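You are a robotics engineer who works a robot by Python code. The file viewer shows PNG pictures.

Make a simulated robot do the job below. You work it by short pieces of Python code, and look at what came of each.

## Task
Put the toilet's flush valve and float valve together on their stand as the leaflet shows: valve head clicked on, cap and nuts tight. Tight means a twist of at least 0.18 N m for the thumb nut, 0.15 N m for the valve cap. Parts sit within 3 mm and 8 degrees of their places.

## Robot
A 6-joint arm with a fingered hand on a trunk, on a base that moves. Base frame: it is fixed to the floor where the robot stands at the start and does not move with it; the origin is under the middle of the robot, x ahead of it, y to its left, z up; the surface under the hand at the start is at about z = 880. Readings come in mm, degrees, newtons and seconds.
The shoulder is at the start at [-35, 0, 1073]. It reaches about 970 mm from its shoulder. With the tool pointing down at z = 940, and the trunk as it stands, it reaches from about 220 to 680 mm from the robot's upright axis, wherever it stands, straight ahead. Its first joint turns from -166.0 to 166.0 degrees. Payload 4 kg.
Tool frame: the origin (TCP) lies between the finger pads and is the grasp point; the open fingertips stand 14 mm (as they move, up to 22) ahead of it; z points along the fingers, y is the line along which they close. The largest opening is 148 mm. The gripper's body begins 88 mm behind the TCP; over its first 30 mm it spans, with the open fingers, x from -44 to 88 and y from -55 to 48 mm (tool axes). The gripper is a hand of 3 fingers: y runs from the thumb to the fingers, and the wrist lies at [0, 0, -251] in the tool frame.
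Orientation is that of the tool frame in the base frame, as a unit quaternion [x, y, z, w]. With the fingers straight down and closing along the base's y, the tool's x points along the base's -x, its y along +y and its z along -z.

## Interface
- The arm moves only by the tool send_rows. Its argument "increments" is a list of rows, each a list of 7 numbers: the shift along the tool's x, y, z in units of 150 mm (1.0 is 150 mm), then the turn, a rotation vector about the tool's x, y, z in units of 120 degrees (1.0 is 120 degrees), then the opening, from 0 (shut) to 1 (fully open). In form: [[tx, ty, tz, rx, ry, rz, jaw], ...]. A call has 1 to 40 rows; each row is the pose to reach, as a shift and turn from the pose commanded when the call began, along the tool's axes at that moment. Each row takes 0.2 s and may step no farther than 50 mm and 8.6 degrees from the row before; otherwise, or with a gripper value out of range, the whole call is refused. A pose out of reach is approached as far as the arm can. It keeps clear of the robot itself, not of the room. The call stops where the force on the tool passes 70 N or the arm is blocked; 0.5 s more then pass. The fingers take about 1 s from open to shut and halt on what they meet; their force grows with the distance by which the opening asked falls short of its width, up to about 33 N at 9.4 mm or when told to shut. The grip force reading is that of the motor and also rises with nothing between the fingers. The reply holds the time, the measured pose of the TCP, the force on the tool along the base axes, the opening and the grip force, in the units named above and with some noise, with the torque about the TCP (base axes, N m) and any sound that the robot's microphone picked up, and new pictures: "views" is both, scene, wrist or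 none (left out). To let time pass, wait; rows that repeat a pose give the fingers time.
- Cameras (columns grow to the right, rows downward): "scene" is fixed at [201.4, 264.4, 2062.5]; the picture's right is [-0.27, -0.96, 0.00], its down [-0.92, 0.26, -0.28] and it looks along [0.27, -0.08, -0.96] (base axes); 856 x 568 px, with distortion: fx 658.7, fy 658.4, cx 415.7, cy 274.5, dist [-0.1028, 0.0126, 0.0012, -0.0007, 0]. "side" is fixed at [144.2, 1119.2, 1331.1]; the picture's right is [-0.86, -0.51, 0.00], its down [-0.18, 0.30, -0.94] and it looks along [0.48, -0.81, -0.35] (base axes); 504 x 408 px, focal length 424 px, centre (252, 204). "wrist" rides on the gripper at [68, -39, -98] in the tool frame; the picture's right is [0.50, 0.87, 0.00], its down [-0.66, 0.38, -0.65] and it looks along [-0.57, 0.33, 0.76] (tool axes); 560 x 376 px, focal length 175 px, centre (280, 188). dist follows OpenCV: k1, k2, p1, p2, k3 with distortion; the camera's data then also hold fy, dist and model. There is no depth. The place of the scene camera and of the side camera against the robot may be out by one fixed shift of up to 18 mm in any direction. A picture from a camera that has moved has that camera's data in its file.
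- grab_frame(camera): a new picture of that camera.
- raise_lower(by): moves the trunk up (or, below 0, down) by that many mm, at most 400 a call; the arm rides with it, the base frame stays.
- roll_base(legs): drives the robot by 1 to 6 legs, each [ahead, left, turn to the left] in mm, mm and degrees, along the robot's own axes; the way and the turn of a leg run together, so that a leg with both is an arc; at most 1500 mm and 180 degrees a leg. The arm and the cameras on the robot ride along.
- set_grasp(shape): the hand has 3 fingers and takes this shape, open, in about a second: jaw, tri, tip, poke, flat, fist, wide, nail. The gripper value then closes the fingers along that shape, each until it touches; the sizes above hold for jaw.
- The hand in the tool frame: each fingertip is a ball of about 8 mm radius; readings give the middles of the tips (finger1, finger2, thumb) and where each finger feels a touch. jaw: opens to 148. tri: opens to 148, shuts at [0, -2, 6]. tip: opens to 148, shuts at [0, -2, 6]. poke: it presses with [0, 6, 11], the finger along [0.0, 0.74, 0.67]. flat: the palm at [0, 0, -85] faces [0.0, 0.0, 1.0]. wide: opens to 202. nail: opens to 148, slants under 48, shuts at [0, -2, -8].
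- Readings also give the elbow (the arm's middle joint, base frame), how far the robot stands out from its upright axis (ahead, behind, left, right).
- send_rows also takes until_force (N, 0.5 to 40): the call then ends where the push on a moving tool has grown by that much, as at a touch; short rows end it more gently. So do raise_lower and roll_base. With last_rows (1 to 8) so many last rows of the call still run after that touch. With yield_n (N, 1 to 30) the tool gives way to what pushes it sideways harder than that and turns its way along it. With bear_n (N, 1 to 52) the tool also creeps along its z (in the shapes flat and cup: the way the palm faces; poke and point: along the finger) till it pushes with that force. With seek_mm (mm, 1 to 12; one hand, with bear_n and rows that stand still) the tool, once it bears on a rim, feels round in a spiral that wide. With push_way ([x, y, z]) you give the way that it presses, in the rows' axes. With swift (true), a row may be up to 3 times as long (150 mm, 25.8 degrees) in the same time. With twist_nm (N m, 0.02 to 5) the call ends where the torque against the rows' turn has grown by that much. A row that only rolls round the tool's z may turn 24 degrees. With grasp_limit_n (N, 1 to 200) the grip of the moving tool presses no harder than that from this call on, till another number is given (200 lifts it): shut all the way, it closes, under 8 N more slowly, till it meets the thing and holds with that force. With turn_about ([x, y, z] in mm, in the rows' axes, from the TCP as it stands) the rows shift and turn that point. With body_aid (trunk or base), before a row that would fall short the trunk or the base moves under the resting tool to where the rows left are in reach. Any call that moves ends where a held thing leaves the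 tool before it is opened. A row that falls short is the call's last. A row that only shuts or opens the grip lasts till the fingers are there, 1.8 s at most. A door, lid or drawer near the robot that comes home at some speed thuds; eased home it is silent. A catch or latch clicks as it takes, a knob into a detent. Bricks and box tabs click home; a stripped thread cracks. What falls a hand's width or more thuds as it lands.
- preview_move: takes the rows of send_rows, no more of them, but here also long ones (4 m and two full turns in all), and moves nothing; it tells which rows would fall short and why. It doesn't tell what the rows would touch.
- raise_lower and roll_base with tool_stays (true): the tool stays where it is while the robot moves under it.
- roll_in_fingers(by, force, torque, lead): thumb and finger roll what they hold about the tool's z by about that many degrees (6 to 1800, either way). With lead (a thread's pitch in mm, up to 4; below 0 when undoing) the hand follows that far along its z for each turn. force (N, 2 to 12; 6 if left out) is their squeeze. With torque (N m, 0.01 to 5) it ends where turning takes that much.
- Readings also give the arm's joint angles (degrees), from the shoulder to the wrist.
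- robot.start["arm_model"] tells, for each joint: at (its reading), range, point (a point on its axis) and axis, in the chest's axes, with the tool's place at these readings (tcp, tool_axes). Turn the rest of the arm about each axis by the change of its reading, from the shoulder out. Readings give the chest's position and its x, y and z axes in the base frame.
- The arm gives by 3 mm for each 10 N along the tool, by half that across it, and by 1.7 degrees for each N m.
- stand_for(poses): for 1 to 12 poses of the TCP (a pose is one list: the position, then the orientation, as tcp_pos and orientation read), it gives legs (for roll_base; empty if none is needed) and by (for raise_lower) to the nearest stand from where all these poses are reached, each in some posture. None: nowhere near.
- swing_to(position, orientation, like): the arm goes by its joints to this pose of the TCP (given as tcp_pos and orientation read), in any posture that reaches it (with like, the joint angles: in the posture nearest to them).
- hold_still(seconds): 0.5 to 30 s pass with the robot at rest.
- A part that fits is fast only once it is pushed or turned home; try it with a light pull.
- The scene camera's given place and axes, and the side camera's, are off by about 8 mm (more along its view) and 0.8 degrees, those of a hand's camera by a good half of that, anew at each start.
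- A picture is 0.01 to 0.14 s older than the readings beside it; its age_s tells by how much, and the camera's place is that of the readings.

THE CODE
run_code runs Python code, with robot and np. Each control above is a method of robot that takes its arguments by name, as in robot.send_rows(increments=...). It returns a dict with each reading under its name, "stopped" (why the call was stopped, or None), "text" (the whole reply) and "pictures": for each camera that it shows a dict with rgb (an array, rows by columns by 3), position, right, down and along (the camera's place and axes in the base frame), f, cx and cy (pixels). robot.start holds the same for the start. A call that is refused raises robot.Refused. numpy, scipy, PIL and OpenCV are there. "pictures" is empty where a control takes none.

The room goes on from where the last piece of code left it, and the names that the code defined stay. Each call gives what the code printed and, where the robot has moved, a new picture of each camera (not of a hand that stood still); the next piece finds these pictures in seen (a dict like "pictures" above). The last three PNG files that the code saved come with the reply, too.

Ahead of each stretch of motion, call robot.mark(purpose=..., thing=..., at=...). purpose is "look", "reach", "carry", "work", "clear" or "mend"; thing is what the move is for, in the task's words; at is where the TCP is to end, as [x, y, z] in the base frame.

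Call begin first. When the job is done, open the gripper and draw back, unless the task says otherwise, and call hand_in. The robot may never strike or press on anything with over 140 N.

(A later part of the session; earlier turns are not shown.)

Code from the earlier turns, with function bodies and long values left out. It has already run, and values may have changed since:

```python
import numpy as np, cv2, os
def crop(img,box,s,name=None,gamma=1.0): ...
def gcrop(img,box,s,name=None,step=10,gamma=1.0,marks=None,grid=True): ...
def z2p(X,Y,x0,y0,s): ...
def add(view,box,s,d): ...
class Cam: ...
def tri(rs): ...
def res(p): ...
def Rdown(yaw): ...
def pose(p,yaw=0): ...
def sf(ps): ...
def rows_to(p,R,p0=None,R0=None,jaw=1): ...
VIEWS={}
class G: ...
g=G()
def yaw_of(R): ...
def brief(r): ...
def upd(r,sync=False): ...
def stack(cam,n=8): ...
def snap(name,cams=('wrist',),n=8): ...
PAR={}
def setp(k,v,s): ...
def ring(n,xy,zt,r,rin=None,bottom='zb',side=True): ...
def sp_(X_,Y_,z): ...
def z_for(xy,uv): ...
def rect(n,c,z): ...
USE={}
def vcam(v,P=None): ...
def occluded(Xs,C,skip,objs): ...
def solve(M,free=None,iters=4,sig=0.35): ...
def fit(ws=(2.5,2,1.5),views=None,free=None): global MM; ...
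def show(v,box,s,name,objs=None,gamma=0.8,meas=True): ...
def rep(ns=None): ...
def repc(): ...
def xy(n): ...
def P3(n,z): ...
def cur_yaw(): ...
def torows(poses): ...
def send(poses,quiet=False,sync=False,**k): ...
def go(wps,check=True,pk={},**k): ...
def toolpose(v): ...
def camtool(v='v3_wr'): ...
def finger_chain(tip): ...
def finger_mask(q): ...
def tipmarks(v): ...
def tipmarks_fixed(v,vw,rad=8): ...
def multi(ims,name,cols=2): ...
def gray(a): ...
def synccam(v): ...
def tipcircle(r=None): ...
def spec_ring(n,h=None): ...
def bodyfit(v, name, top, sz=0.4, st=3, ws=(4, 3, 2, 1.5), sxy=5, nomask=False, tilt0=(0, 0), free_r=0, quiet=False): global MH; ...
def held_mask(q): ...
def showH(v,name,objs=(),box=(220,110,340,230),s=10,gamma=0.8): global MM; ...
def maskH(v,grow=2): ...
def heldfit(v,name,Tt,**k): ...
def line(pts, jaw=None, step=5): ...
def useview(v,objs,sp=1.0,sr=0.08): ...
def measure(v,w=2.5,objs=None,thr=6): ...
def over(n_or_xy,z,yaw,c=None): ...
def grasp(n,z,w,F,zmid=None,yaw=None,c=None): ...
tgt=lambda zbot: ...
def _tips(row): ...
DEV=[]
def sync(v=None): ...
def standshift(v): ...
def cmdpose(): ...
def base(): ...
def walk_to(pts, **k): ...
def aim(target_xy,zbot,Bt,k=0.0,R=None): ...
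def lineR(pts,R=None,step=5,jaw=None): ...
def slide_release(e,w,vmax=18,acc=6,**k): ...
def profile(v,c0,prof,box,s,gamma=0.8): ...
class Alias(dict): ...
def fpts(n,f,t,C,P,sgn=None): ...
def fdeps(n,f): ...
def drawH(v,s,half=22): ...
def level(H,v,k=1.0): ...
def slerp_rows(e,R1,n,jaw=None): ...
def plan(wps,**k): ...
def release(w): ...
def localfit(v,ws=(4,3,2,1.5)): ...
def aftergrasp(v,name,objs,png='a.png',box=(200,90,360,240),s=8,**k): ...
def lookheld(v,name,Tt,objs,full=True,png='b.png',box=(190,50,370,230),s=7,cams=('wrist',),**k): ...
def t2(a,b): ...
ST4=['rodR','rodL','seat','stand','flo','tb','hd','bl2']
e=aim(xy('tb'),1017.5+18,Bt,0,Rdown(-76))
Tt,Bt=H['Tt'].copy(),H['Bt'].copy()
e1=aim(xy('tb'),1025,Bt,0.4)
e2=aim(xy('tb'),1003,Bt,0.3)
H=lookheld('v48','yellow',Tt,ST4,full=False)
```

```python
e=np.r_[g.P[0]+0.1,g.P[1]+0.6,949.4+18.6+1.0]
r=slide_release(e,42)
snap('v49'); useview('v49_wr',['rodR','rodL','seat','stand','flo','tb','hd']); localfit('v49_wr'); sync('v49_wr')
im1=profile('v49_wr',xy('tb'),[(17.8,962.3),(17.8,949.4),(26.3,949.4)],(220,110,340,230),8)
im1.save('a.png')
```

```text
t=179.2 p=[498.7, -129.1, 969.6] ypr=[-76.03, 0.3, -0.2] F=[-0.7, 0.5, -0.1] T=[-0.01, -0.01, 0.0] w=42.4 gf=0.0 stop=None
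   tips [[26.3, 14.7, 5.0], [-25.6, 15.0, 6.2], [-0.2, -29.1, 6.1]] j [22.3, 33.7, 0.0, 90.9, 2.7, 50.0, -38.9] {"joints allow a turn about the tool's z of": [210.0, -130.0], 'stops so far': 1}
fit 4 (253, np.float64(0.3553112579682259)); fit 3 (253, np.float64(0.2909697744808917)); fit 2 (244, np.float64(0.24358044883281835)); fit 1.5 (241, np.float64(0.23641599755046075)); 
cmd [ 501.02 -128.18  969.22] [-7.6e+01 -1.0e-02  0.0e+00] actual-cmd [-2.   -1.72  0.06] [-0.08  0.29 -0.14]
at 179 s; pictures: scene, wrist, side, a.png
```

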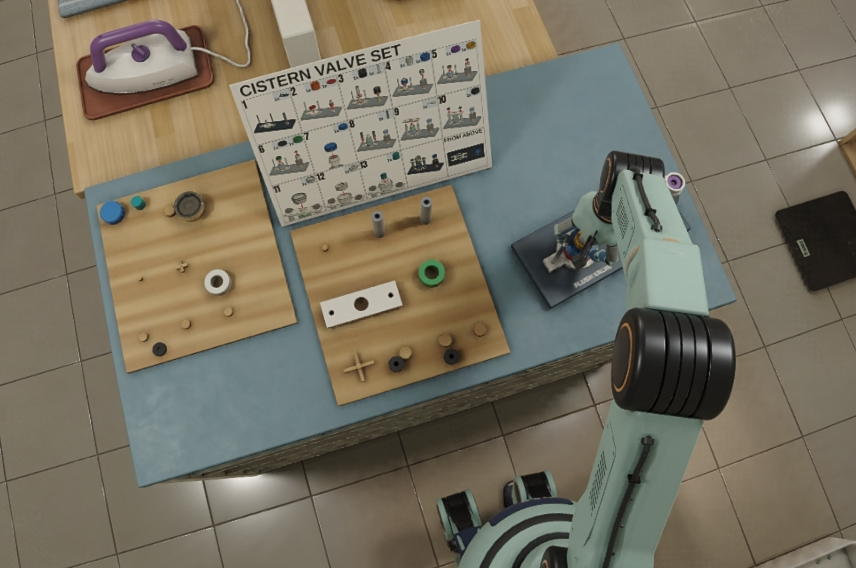

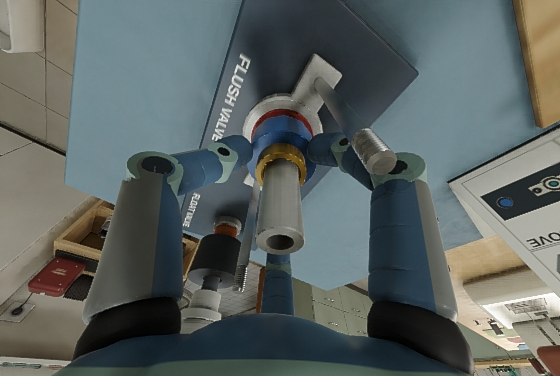

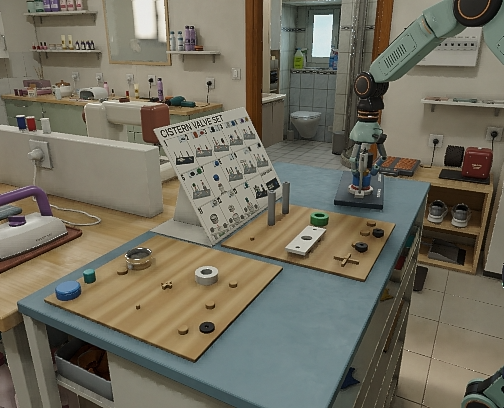

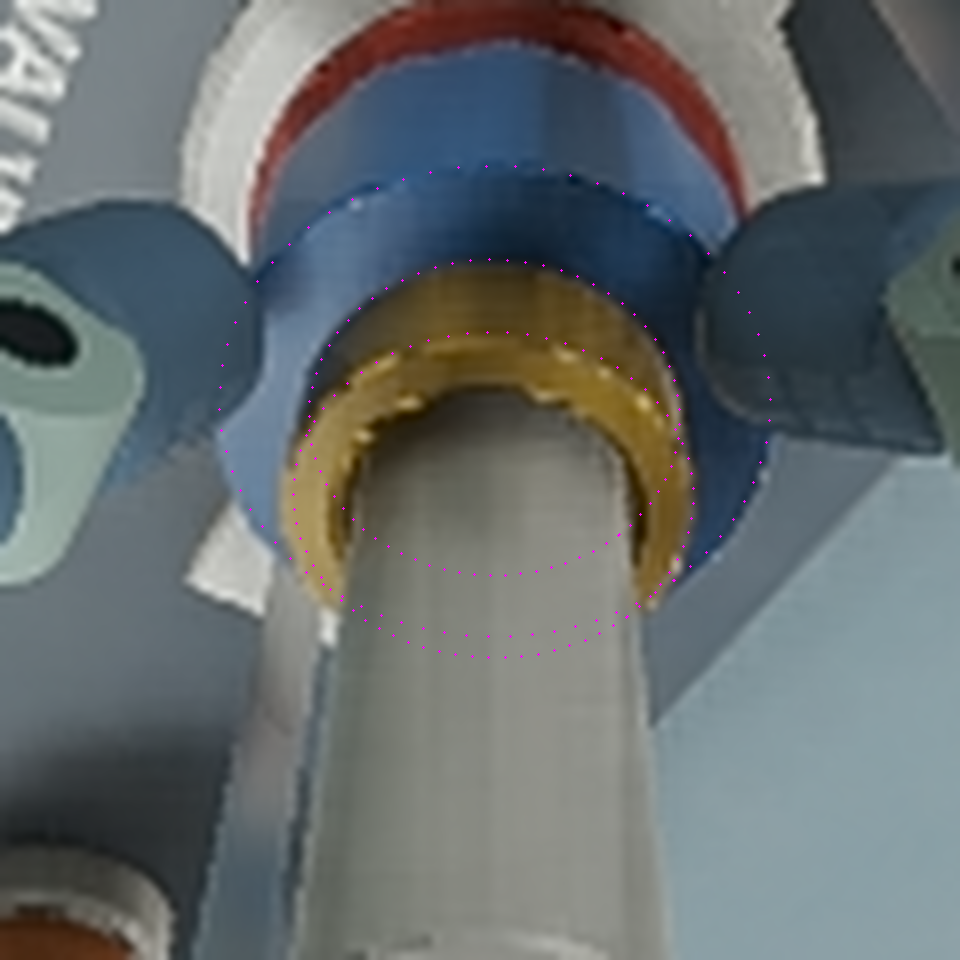

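```python
robot.mark(purpose='clear',thing='yellow ring',at=[501.0,-128.2,1066.0])
r=go([((501.0,-128.0,1066),-76,42)])
robot.mark(purpose='reach',thing='black diaphragm',at=[516.0,652.0,900.0])
walk_to([(38,250)])
e=over('dia',945,-60)
r=go([((g.P[0]-5,g.P[1]+150,1062),-70,42,60),(np.r_[e[0],e[1]-25,985],-60,42,40),(e,-60,42)])
snap('v50'); useview('v50_wr',['dia','wring','LB','plate','hL','hC','bezel','cap','teal'])
localfit('v50_wr'); fit((2,1.5)); sync('v50_wr'); rep(['dia','wring'])
show('v50_wr',(240,100,320,180),12,'a.png')
gcrop(VIEWS['v50_wr']['rgb'],(240,100,320,180),12,'b.png',gamma=0.6,grid=False)
```

```text
t=180.7 p=[498.9, -130.3, 1064.6] ypr=[-76.03, 0.14, -0.18] F=[-0.2, -0.4, -1.6] T=[-0.02, 0.02, -0.01] w=41.6 gf=0.0 stop=None
   tips [[25.0, 14.6, 6.5], [-24.9, 14.9, 6.2], [-0.2, -29.1, 6.1]] j [22.7, 26.7, 0.0, 85.8, 2.4, 62.1, -38.8] {"joints allow a turn about the tool's z of": [210.0, -130.0], 'stops so far': 1}
t=182.9 p=[531.6, 34.4, 1063.1] ypr=[-76.03, 0.14, -0.18] F=[-0.3, -0.8, -1.0] T=[0.0, 0.01, 0.04] w=41.6 gf=0.0 stop=None
   tips [[25.0, 14.6, 6.5], [-24.9, 14.9, 6.2], [-0.2, -29.1, 6.1]] j [22.7, 26.7, 0.0, 85.8, 2.4, 62.1, -38.8] {'stops so far': 1}
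base [ 36.9 251.9  -1.2] [-295.0, 22.0]
t=187.0 p=[516.1, 656.1, 945.0] ypr=[-60.26, 0.1, 0.06] F=[-0.5, 0.1, 0.8] T=[-0.02, 0.01, -0.01] w=41.6 gf=0.0 stop=None
   tips [[25.0, 14.6, 6.5], [-24.9, 14.9, 6.2], [-0.2, -29.1, 6.1]] j [-40.6, 48.5, 0.0, 68.0, -4.4, 59.1, 11.8] {"joints allow a turn about the tool's z of": [160.0, -180.0], 'stops so far': 1}
fit 4 (386, np.float64(0.20963738315050479)); fit 3 (383, np.float64(0.17512291971442775)); fit 2 (378, np.float64(0.17051646626926795)); fit 1.5 (371, np.float64(0.16500666108959564)); 
fit 2 (20441, np.float64(0.19052081223330786)); fit 1.5 (20056, np.float64(0.1835236574035597)); 
cmd [516.28 652.09 945.18] [-6.e+01  1.e-02 -1.e-02] actual-cmd [-1.21  2.24  0.26] [-0.23  0.02  0.11]
dia x=516.2(0.4) y=651.9(0.4) z=887.0(0.2) r=13.0(0.0) ri=2.5(0.1)
wring x=609.7(0.4) y=524.8(0.4) z=902.9(0.1) r=22.8(0.0) ri=11.6(0.0)
at 187 s; pictures: scene, wrist, side, a.png, b.png
```

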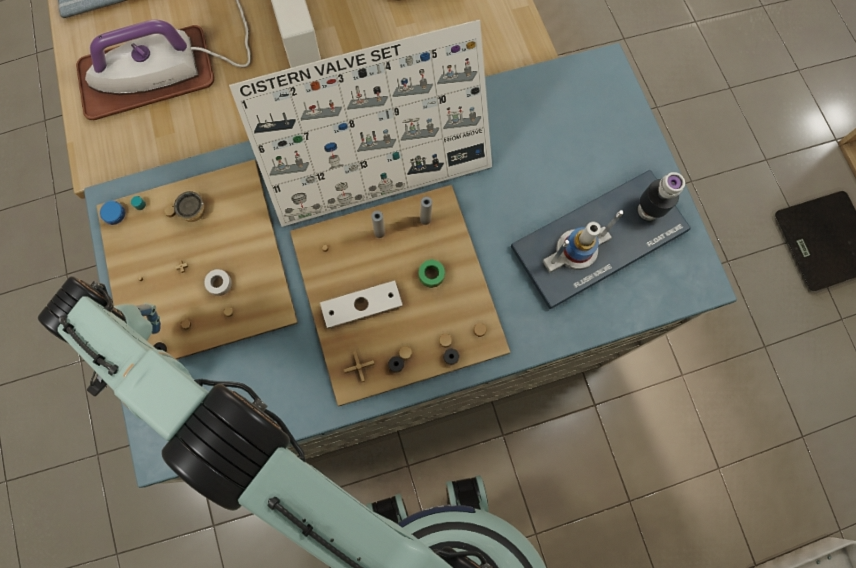

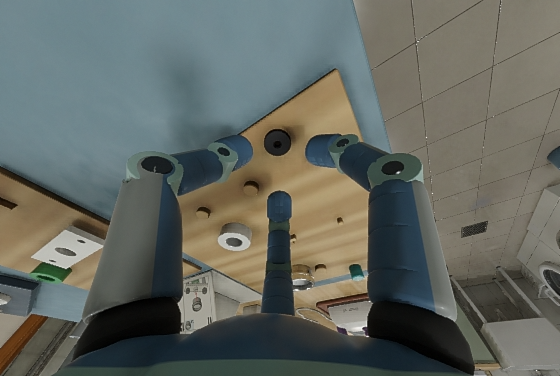

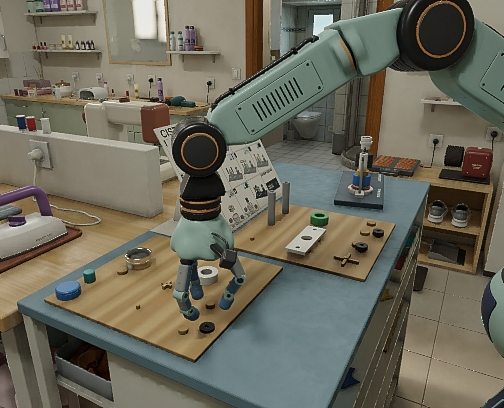

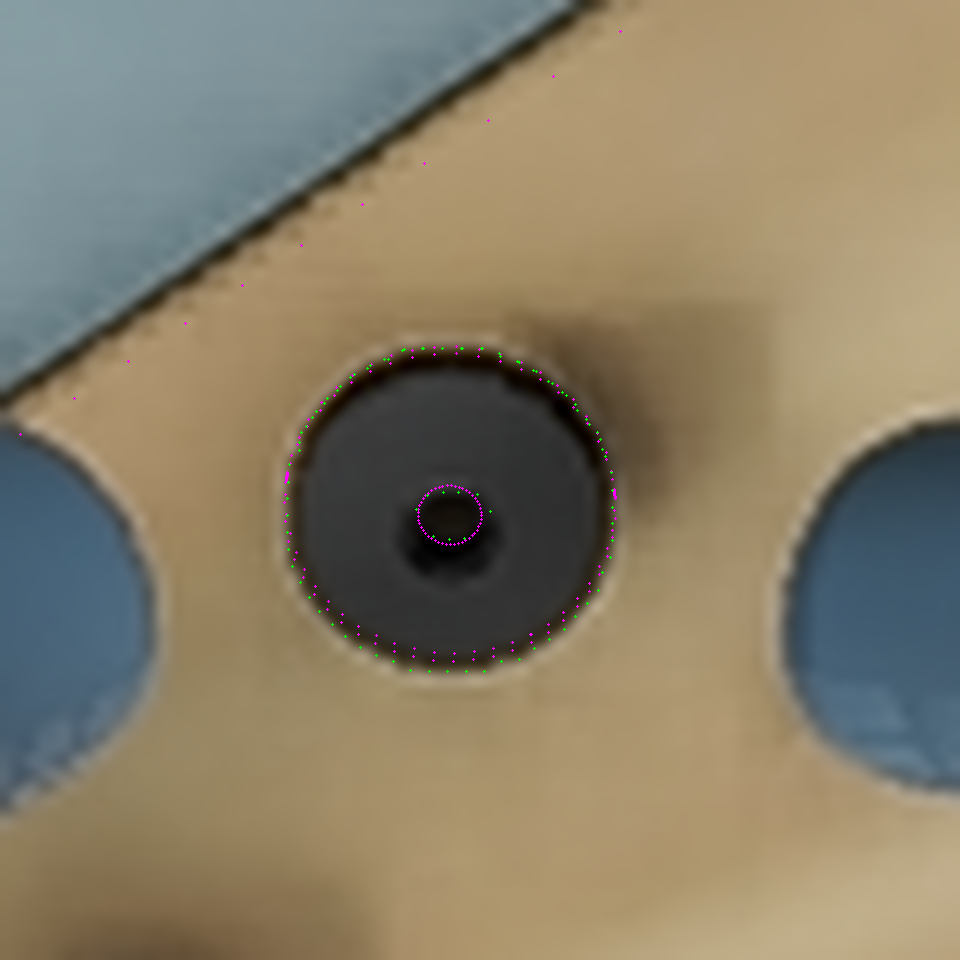

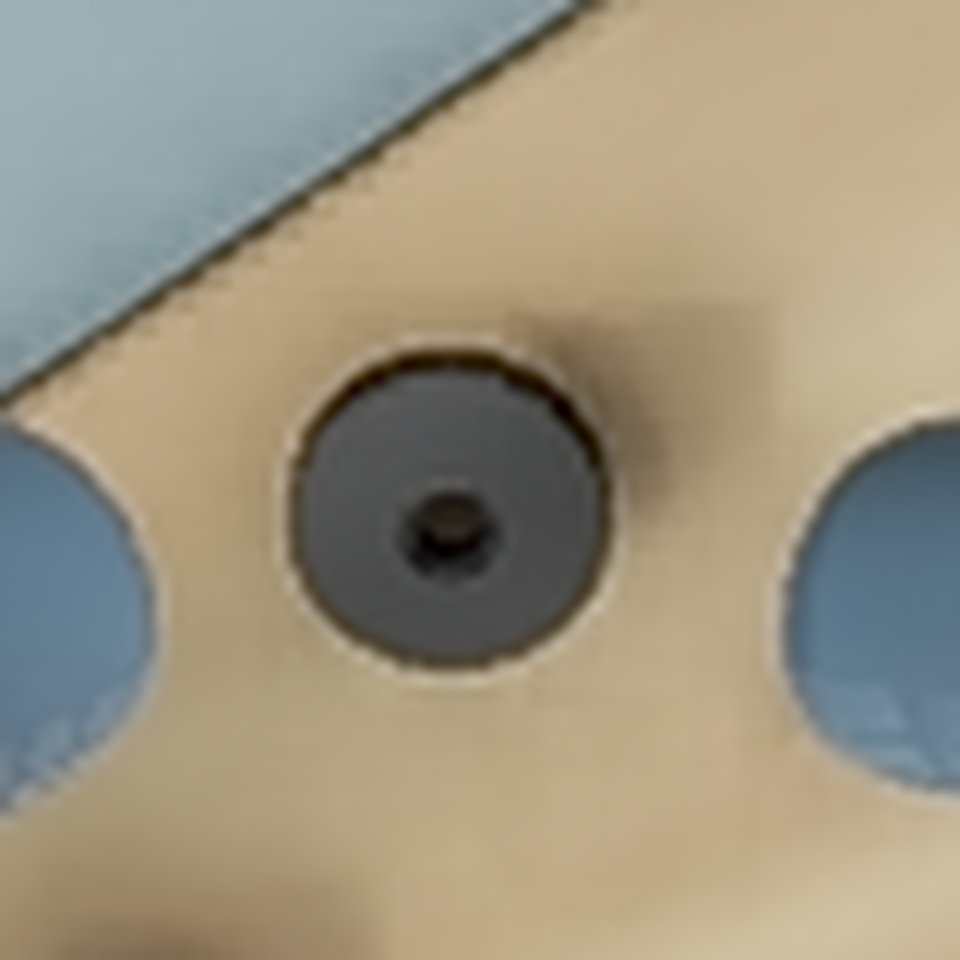

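```python
snap('v50',('side',))
c0=xy('dia'); ims=[]
c=vcam('v0_si'); uv=c.proj(np.array([[*c0,888]]))[0]; print(uv)
bx=(int(uv[0])-20,int(uv[1])-20,int(uv[0])+20,int(uv[1])+20)
ims.append(gcrop(VIEWS['v0_si']['rgb'],bx,13,None,gamma=0.6,grid=False))
ims.append(profile('v0_si',c0,[(12.3,885.7),(12.3,891.7)],bx,13,gamma=0.6))
ims.append(profile('v50_wr',c0+[-0.6,0.3],[(12.3,885.7),(12.3,891.7),(3.5,891.7)],(258,122,298,162),13,gamma=0.6))
ims.append(profile('v50_wr',c0,[(12.3,885.7),(12.3,889.7),(3.5,889.7)],(258,122,298,162),13,gamma=0.6))
multi(ims,'a.png')
print([v for v in USE if 'dia' in USE[v]])
```

```text
[206.41899761 327.32632438]
['v1_sc', 'v0_si', 'v0_wr', 'v1_wr', 'v2_wr', 'v14_wr', 'v15_wr', 'v50_wr']
at 187 s; pictures: a.png
```

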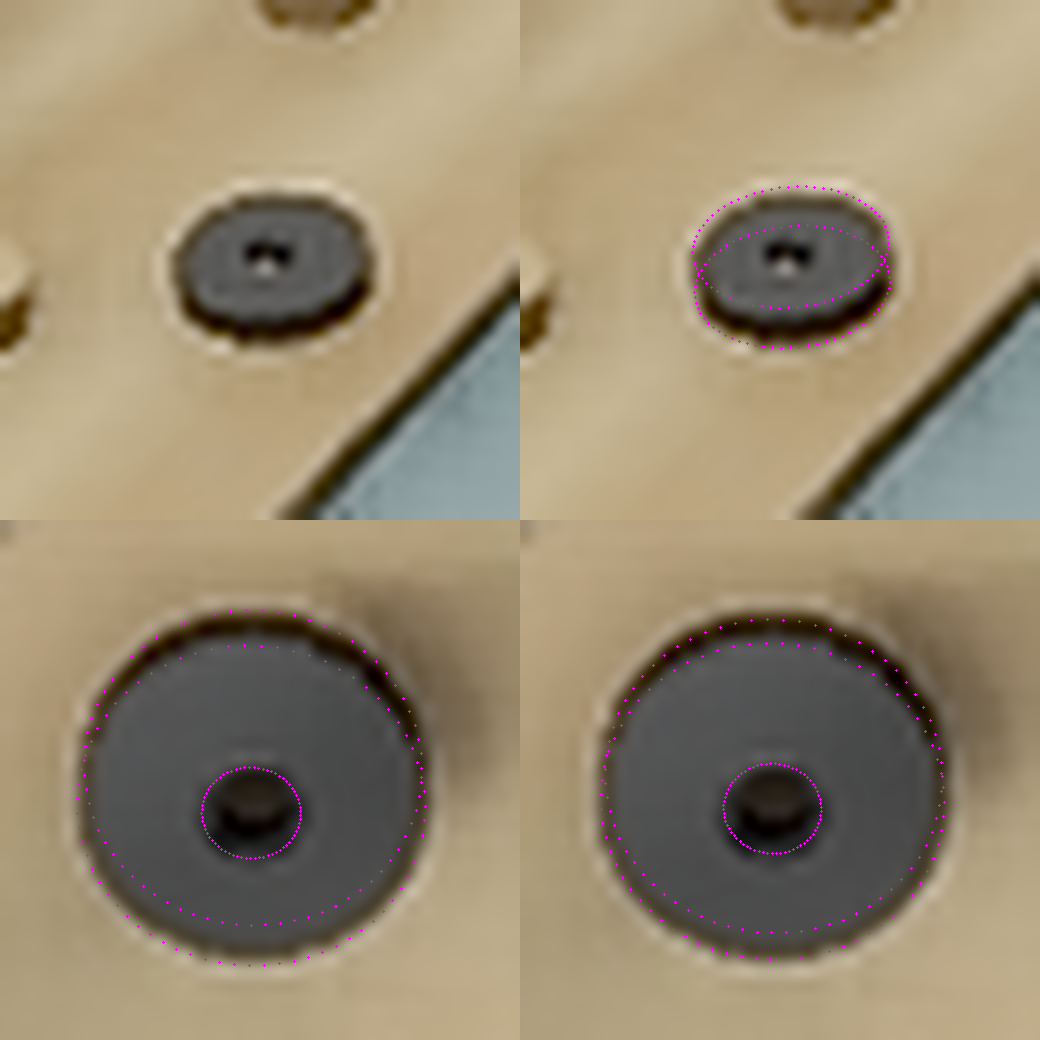

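```python
r=upd(robot.set_grasp(shape='nail')); brief(r); g.jaw=1.0
c0=xy('dia')+[-0.3,0.1]
e=over(c0,910,-60)-0.3*DEV[-1][2]*[1,1,0]
r=go([(e,-60,36)],pk=dict(vmax=10,acc=4))
snap('v51'); useview('v51_wr',['dia','wring','LB']); localfit('v51_wr'); sync('v51_wr'); print(g.tips.round(1))
show('v51_wr',(200,100,360,240),7,'a.png')
```

```text
t=187.9 p=[516.0, 656.0, 944.9] ypr=[-60.26, 0.2, 0.12] F=[-0.3, -0.5, 0.1] T=[-0.03, -0.02, -0.01] w=139.5 gf=0.1 stop=None
   tips [[70.8, 40.9, 6.3], [-70.1, 38.9, 6.2], [-0.1, -80.5, 6.1]] j [-40.5, 48.5, 0.0, 68.1, -4.4, 58.9, 11.8] {'stops so far': 1}
t=189.6 p=[516.6, 652.7, 909.3] ypr=[-60.26, 0.2, 0.12] F=[0.5, -0.3, -0.2] T=[-0.03, -0.01, 0.04] w=66.8 gf=0.0 stop=None
   tips [[29.1, 17.7, -5.1], [-28.7, 16.9, -4.9], [0.0, -47.1, 5.7]] j [-40.2, 51.1, 0.0, 69.2, -4.5, 55.2, 11.8] {"joints allow a turn about the tool's z of": [160.0, -180.0], 'stops so far': 1}
fit 4 (246, np.float64(0.2649629009452159)); fit 3 (244, np.float64(0.2446607297930925)); fit 2 (241, np.float64(0.23981477558587058)); fit 1.5 (230, np.float64(0.2280785086847695)); 
cmd [516.56 651.7  909.79] [-6.e+01 -1.e-02  0.e+00] actual-cmd [-1.77  0.35  0.01] [-0.22  0.09  0.08]
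[[ 18.9  11.  -10.1]
 [-19.1  11.1 -10.1]
 [ -0.3 -31.   -6. ]]
at 190 s; pictures: scene, wrist, side, a.png
```

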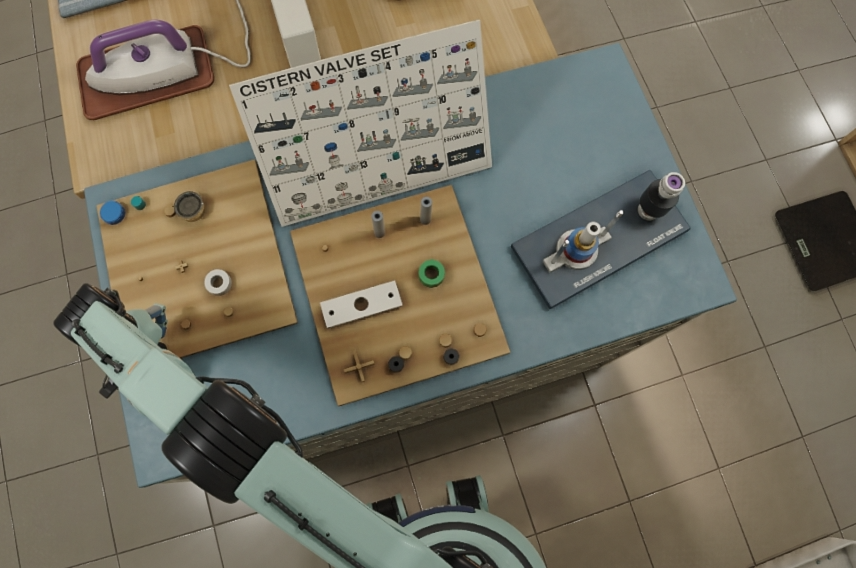

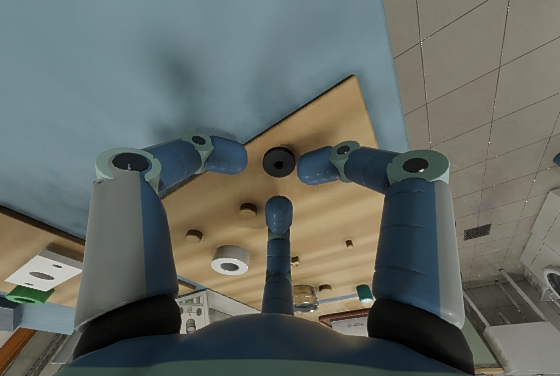

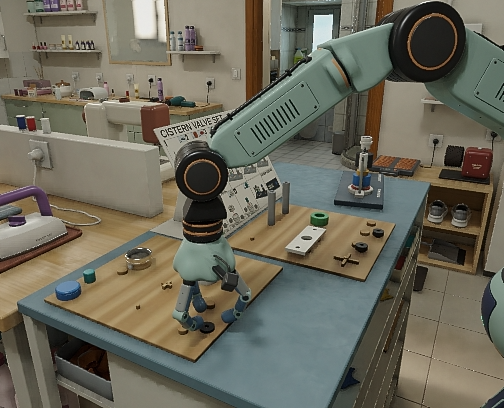

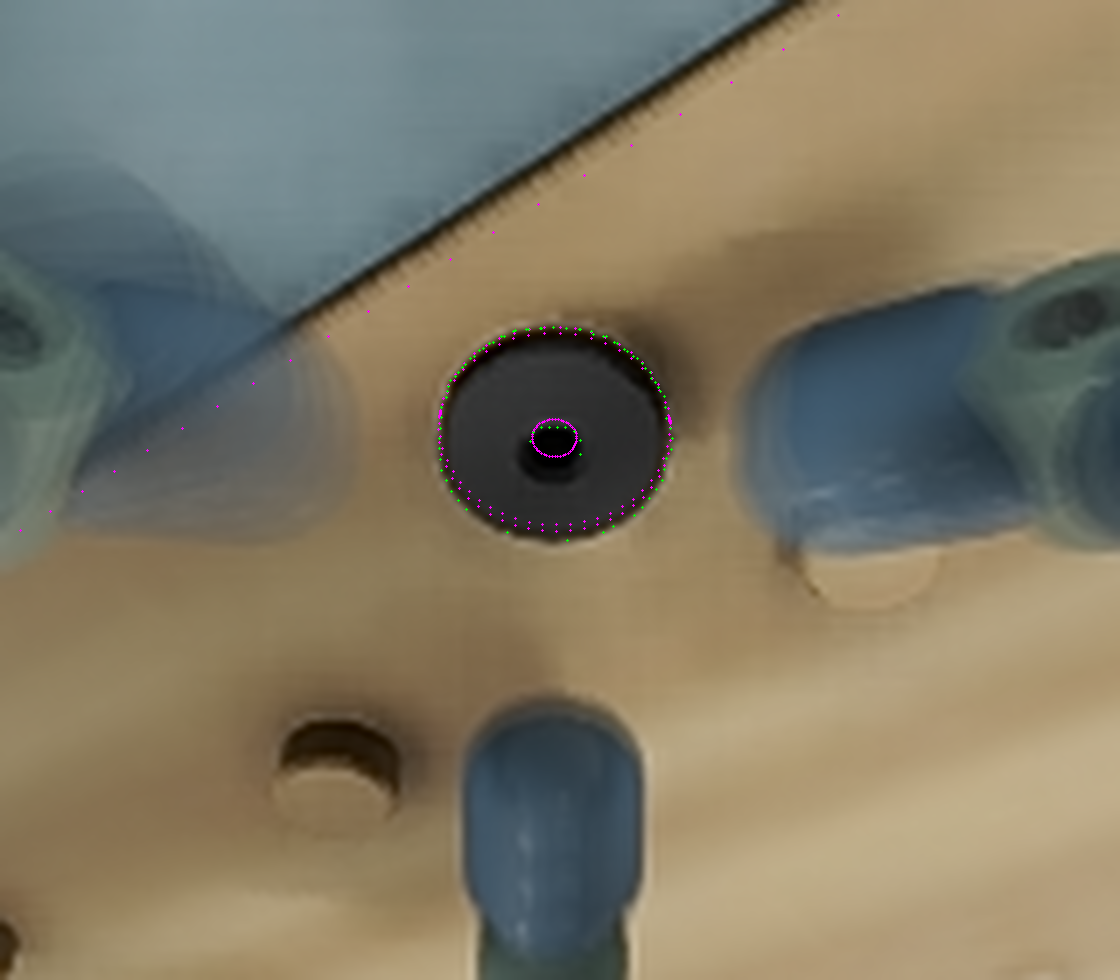

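```python
snap('v52'); print(g.tips.round(1))
q=robot.grab_frame(camera='wrist'); print({k:v for k,v in q.items() if k not in ('pictures','text')})
gcrop(VIEWS['v52_wr']['rgb'],(200,100,360,240),7,'a.png',gamma=0.8,grid=False)
snap('v52',('side',)); gcrop(VIEWS['v52_si']['rgb'],(160,270,260,350),10,'b.png',gamma=0.8,grid=False)
```

```text
[[ 18.9  11.  -10.1]
 [-19.1  11.1 -10.1]
 [ -0.3 -31.   -6. ]]
{'stopped': None, 'taken': ''}
at 190 s; pictures: a.png, b.png
```

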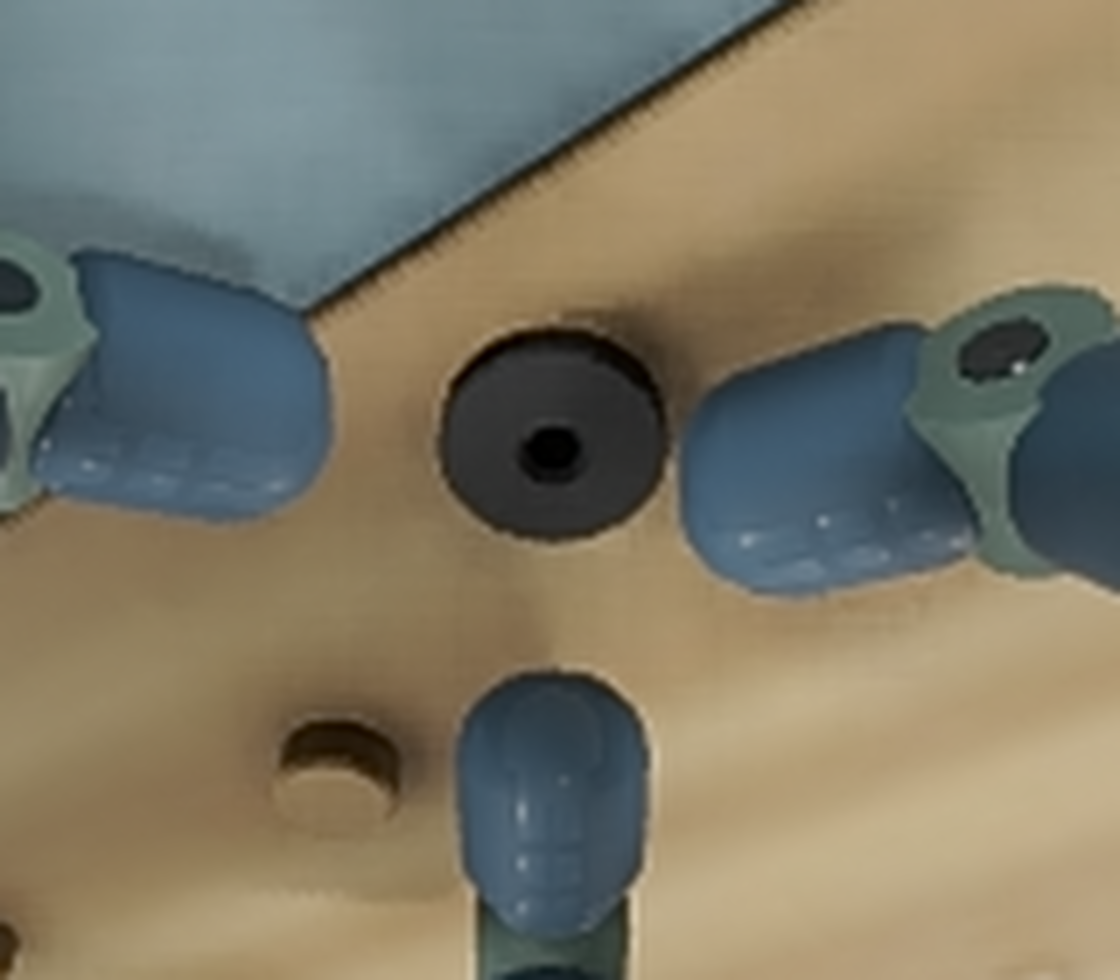

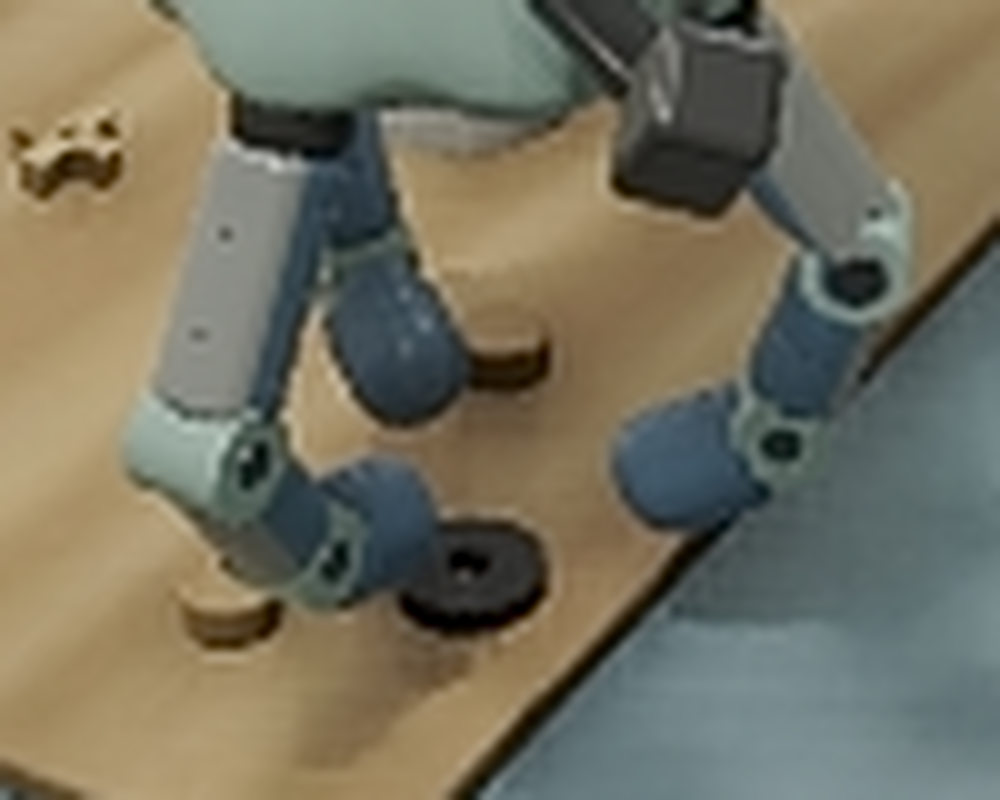

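```python
r=upd(robot.hold_still(seconds=0.5)); brief(r)
sync(); print(g.tips.round(1))
snap('v52'); gcrop(VIEWS['v52_wr']['rgb'],(200,100,360,240),7,'a.png',gamma=0.8,grid=False)
```

```text
t=190.9 p=[516.5, 652.7, 909.4] ypr=[-60.26, 0.2, 0.12] F=[0.0, 0.5, 0.3] T=[0.02, -0.02, -0.02] w=36.1 gf=0.0 stop=None
   tips [[21.1, 12.6, -7.8], [-22.0, 12.2, -8.2], [0.4, -26.5, -7.6]] j [-40.2, 51.1, 0.0, 69.2, -4.5, 55.2, 11.8] {'mean force': [0.1, 0.1, -0.17], 'stops so far': 1}
[[ 21.9  13.1  -8.1]
 [-22.   13.   -8. ]
 [  0.  -25.8  -7.8]]
at 191 s; pictures: scene, wrist, side, a.png
```

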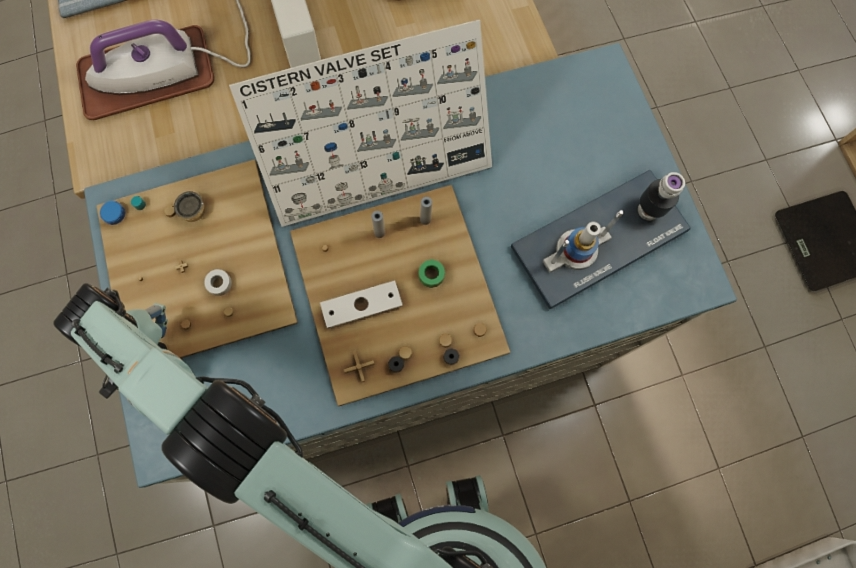

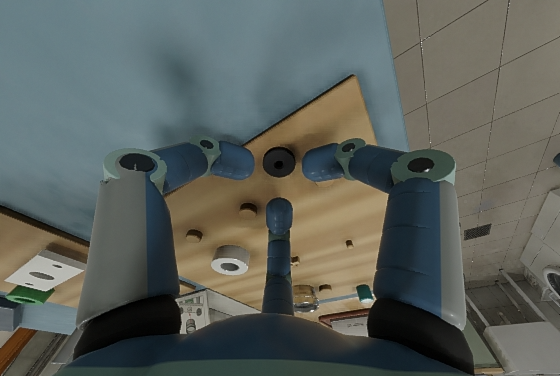

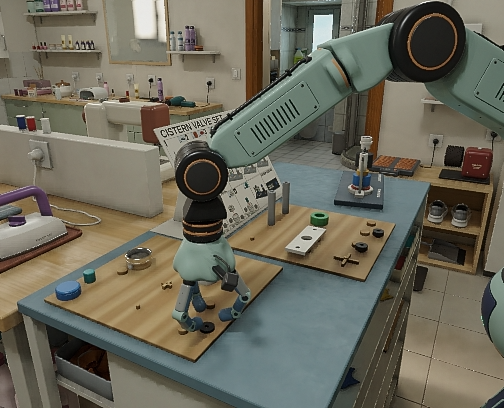

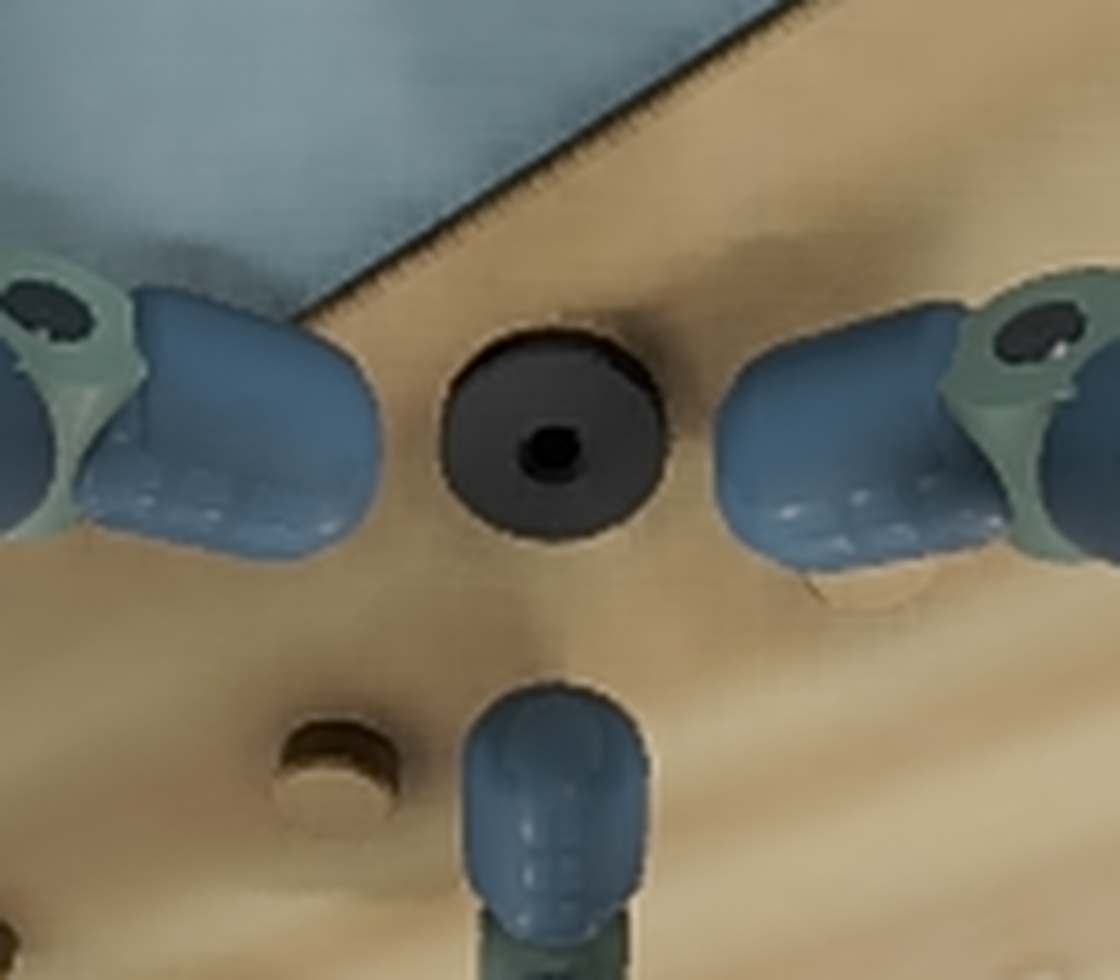

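```python
e=np.r_[c0[0]+0.7,c0[1]-0.3,886.0]
r=send(lineR([np.r_[e[:2],895],],step=4)+[(np.r_[e[:2],z],Rdown(-60),g.jaw,-60) for z in (893,891.5,890,888.5,887,885.5)],until_force=3)
snap('v53'); useview('v53_wr',['dia','wring','LB']); localfit('v53_wr'); sync('v53_wr'); print(g.tips.round(1))
gcrop(VIEWS['v53_wr']['rgb'],(200,100,360,240),7,'a.png',gamma=0.8,grid=False)
```

```text
t=193.6 p=[516.8, 650.7, 888.6] ypr=[-60.26, 0.04, 0.16] F=[0.5, -0.5, 0.4] T=[-0.02, 0.0, -0.05] w=36.1 gf=0.0 stop=stopped in row 10: the force on the tool changed by as much as was asked; the commanded pose now lies on the row's line, as far along as the tool got
   tips [[21.1, 12.6, -7.8], [-22.0, 12.2, -8.2], [0.4, -26.5, -7.6]] j [-39.9, 53.0, 0.0, 69.2, -4.7, 53.2, 11.7] {'touch': [None, [-20.9, 7.9, 0.2], None], "joints allow a turn about the tool's z of": [160.0, -180.0], 'stops so far': 1, 'stopped in row 10': "the force on the tool changed by as much as was asked; the commanded pose now lies on the row's line, as far along as the tool got"}
fit 4 (205, np.float64(0.3550120276465158)); fit 3 (221, np.float64(0.2811462832719824)); fit 2 (208, np.float64(0.2208337696011048)); fit 1.5 (197, np.float64(0.21441991521404843)); 
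cmd [516.77 651.81 887.93] [-5.999e+01  2.000e-02 -1.000e-02] actual-cmd [-1.26 -0.97  0.29] [-0.3   0.1   0.09]
[[ 22.2  12.9  -8.3]
 [-21.9  12.8  -8. ]
 [ -0.  -26.1  -8.2]]
at 194 s; pictures: scene, wrist, side, a.png
```

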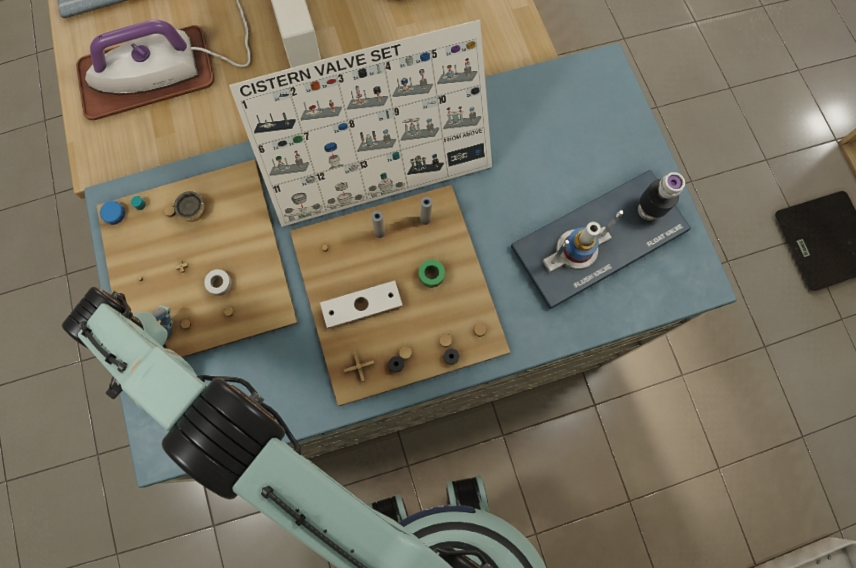

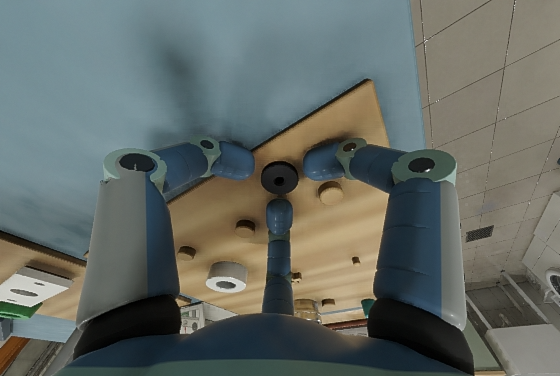

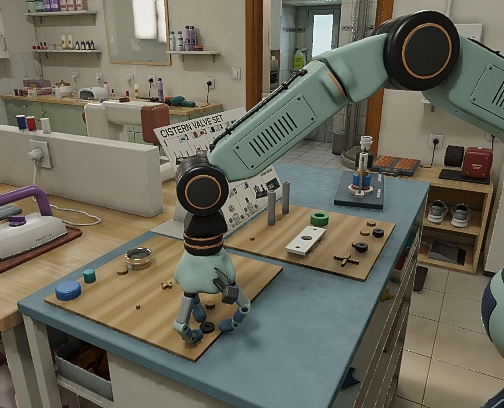

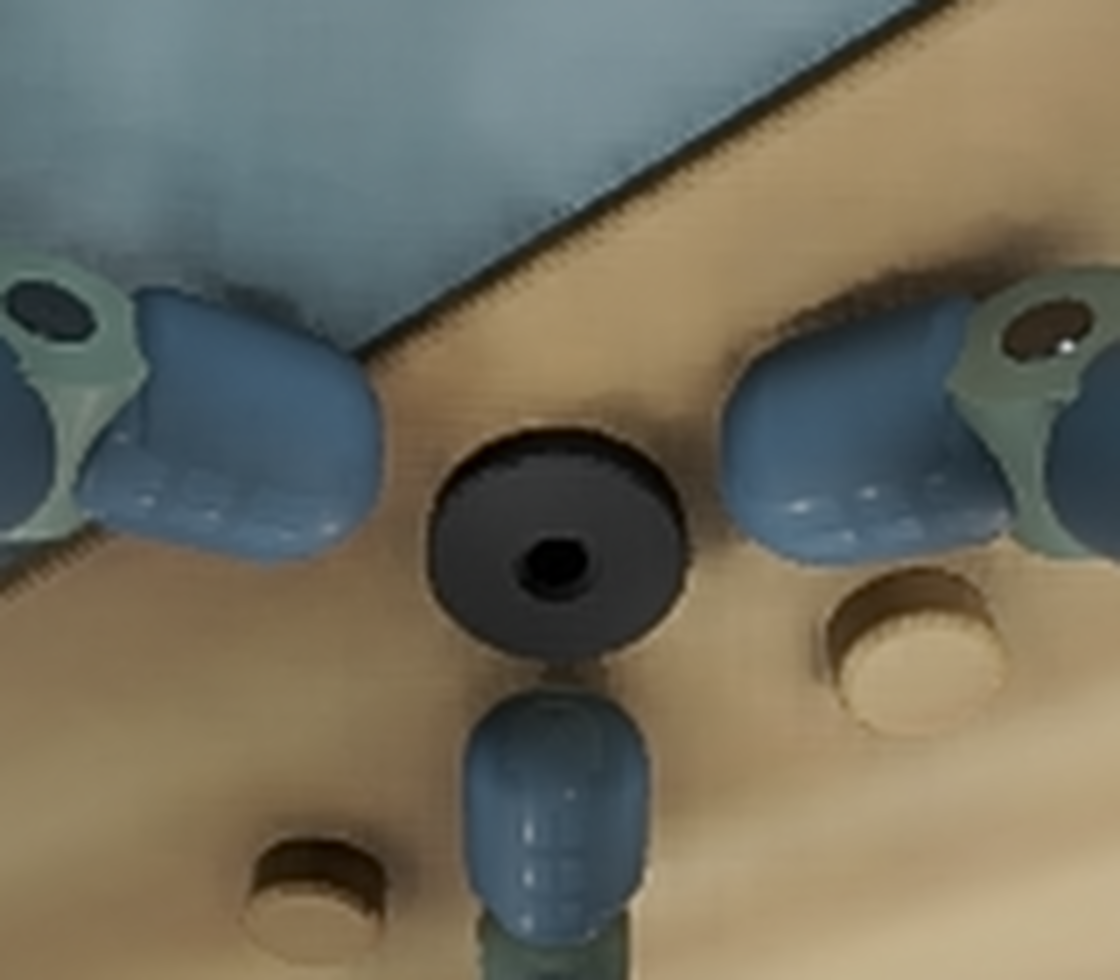

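```python
r=send([(g.P.copy(),g.R,0,g.yaw)]*2,sync=True,grasp_limit_n=5,bear_n=3)
snap('v54'); useview('v54_wr',['wring','LB']); localfit('v54_wr'); sync('v54_wr'); print(g.tips.round(1))
gcrop(VIEWS['v54_wr']['rgb'],(220,120,340,230),9,'a.png',gamma=0.7,grid=False)
snap('v54',('side',)); gcrop(VIEWS['v54_si']['rgb'],(170,290,250,350),12,'b.png',gamma=0.8,grid=False)
```

```text
t=195.7 p=[516.6, 651.4, 885.9] ypr=[-60.26, 0.04, 0.16] F=[0.5, -0.6, 2.9] T=[0.03, -0.01, 0.01] w=22.4 gf=4.4 stop=None
   tips [[15.1, 7.8, -9.2], [-15.9, 9.6, -9.2], [0.1, -19.4, -7.9]] j [-39.9, 53.1, 0.0, 69.4, -4.6, 53.0, 11.7] {'mean force': [0.76, 0.44, 3.74], 'touch': [[10.1, 6.1, -7.2], [-12.4, 4.4, -6.6], [-0.7, -13.0, -7.0]], "joints allow a turn about the tool's z of": [160.0, -180.0], 'stops so far': 1}
fit 4 (142, np.float64(0.2305265595122688)); fit 3 (143, np.float64(0.20433798331757871)); fit 2 (142, np.float64(0.1998282287540693)); fit 1.5 (142, np.float64(0.19875573832065435)); 
cmd [516.85 650.78 885.98] [-6.e+01  2.e-02 -1.e-02] actual-cmd [-1.4  -0.9   1.18] [-0.19  0.17  0.16]
[[ 15.    8.   -9. ]
 [-16.    9.   -9.3]
 [  0.2 -19.   -9.2]]
at 196 s; pictures: scene, wrist, side, a.png, b.png
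```

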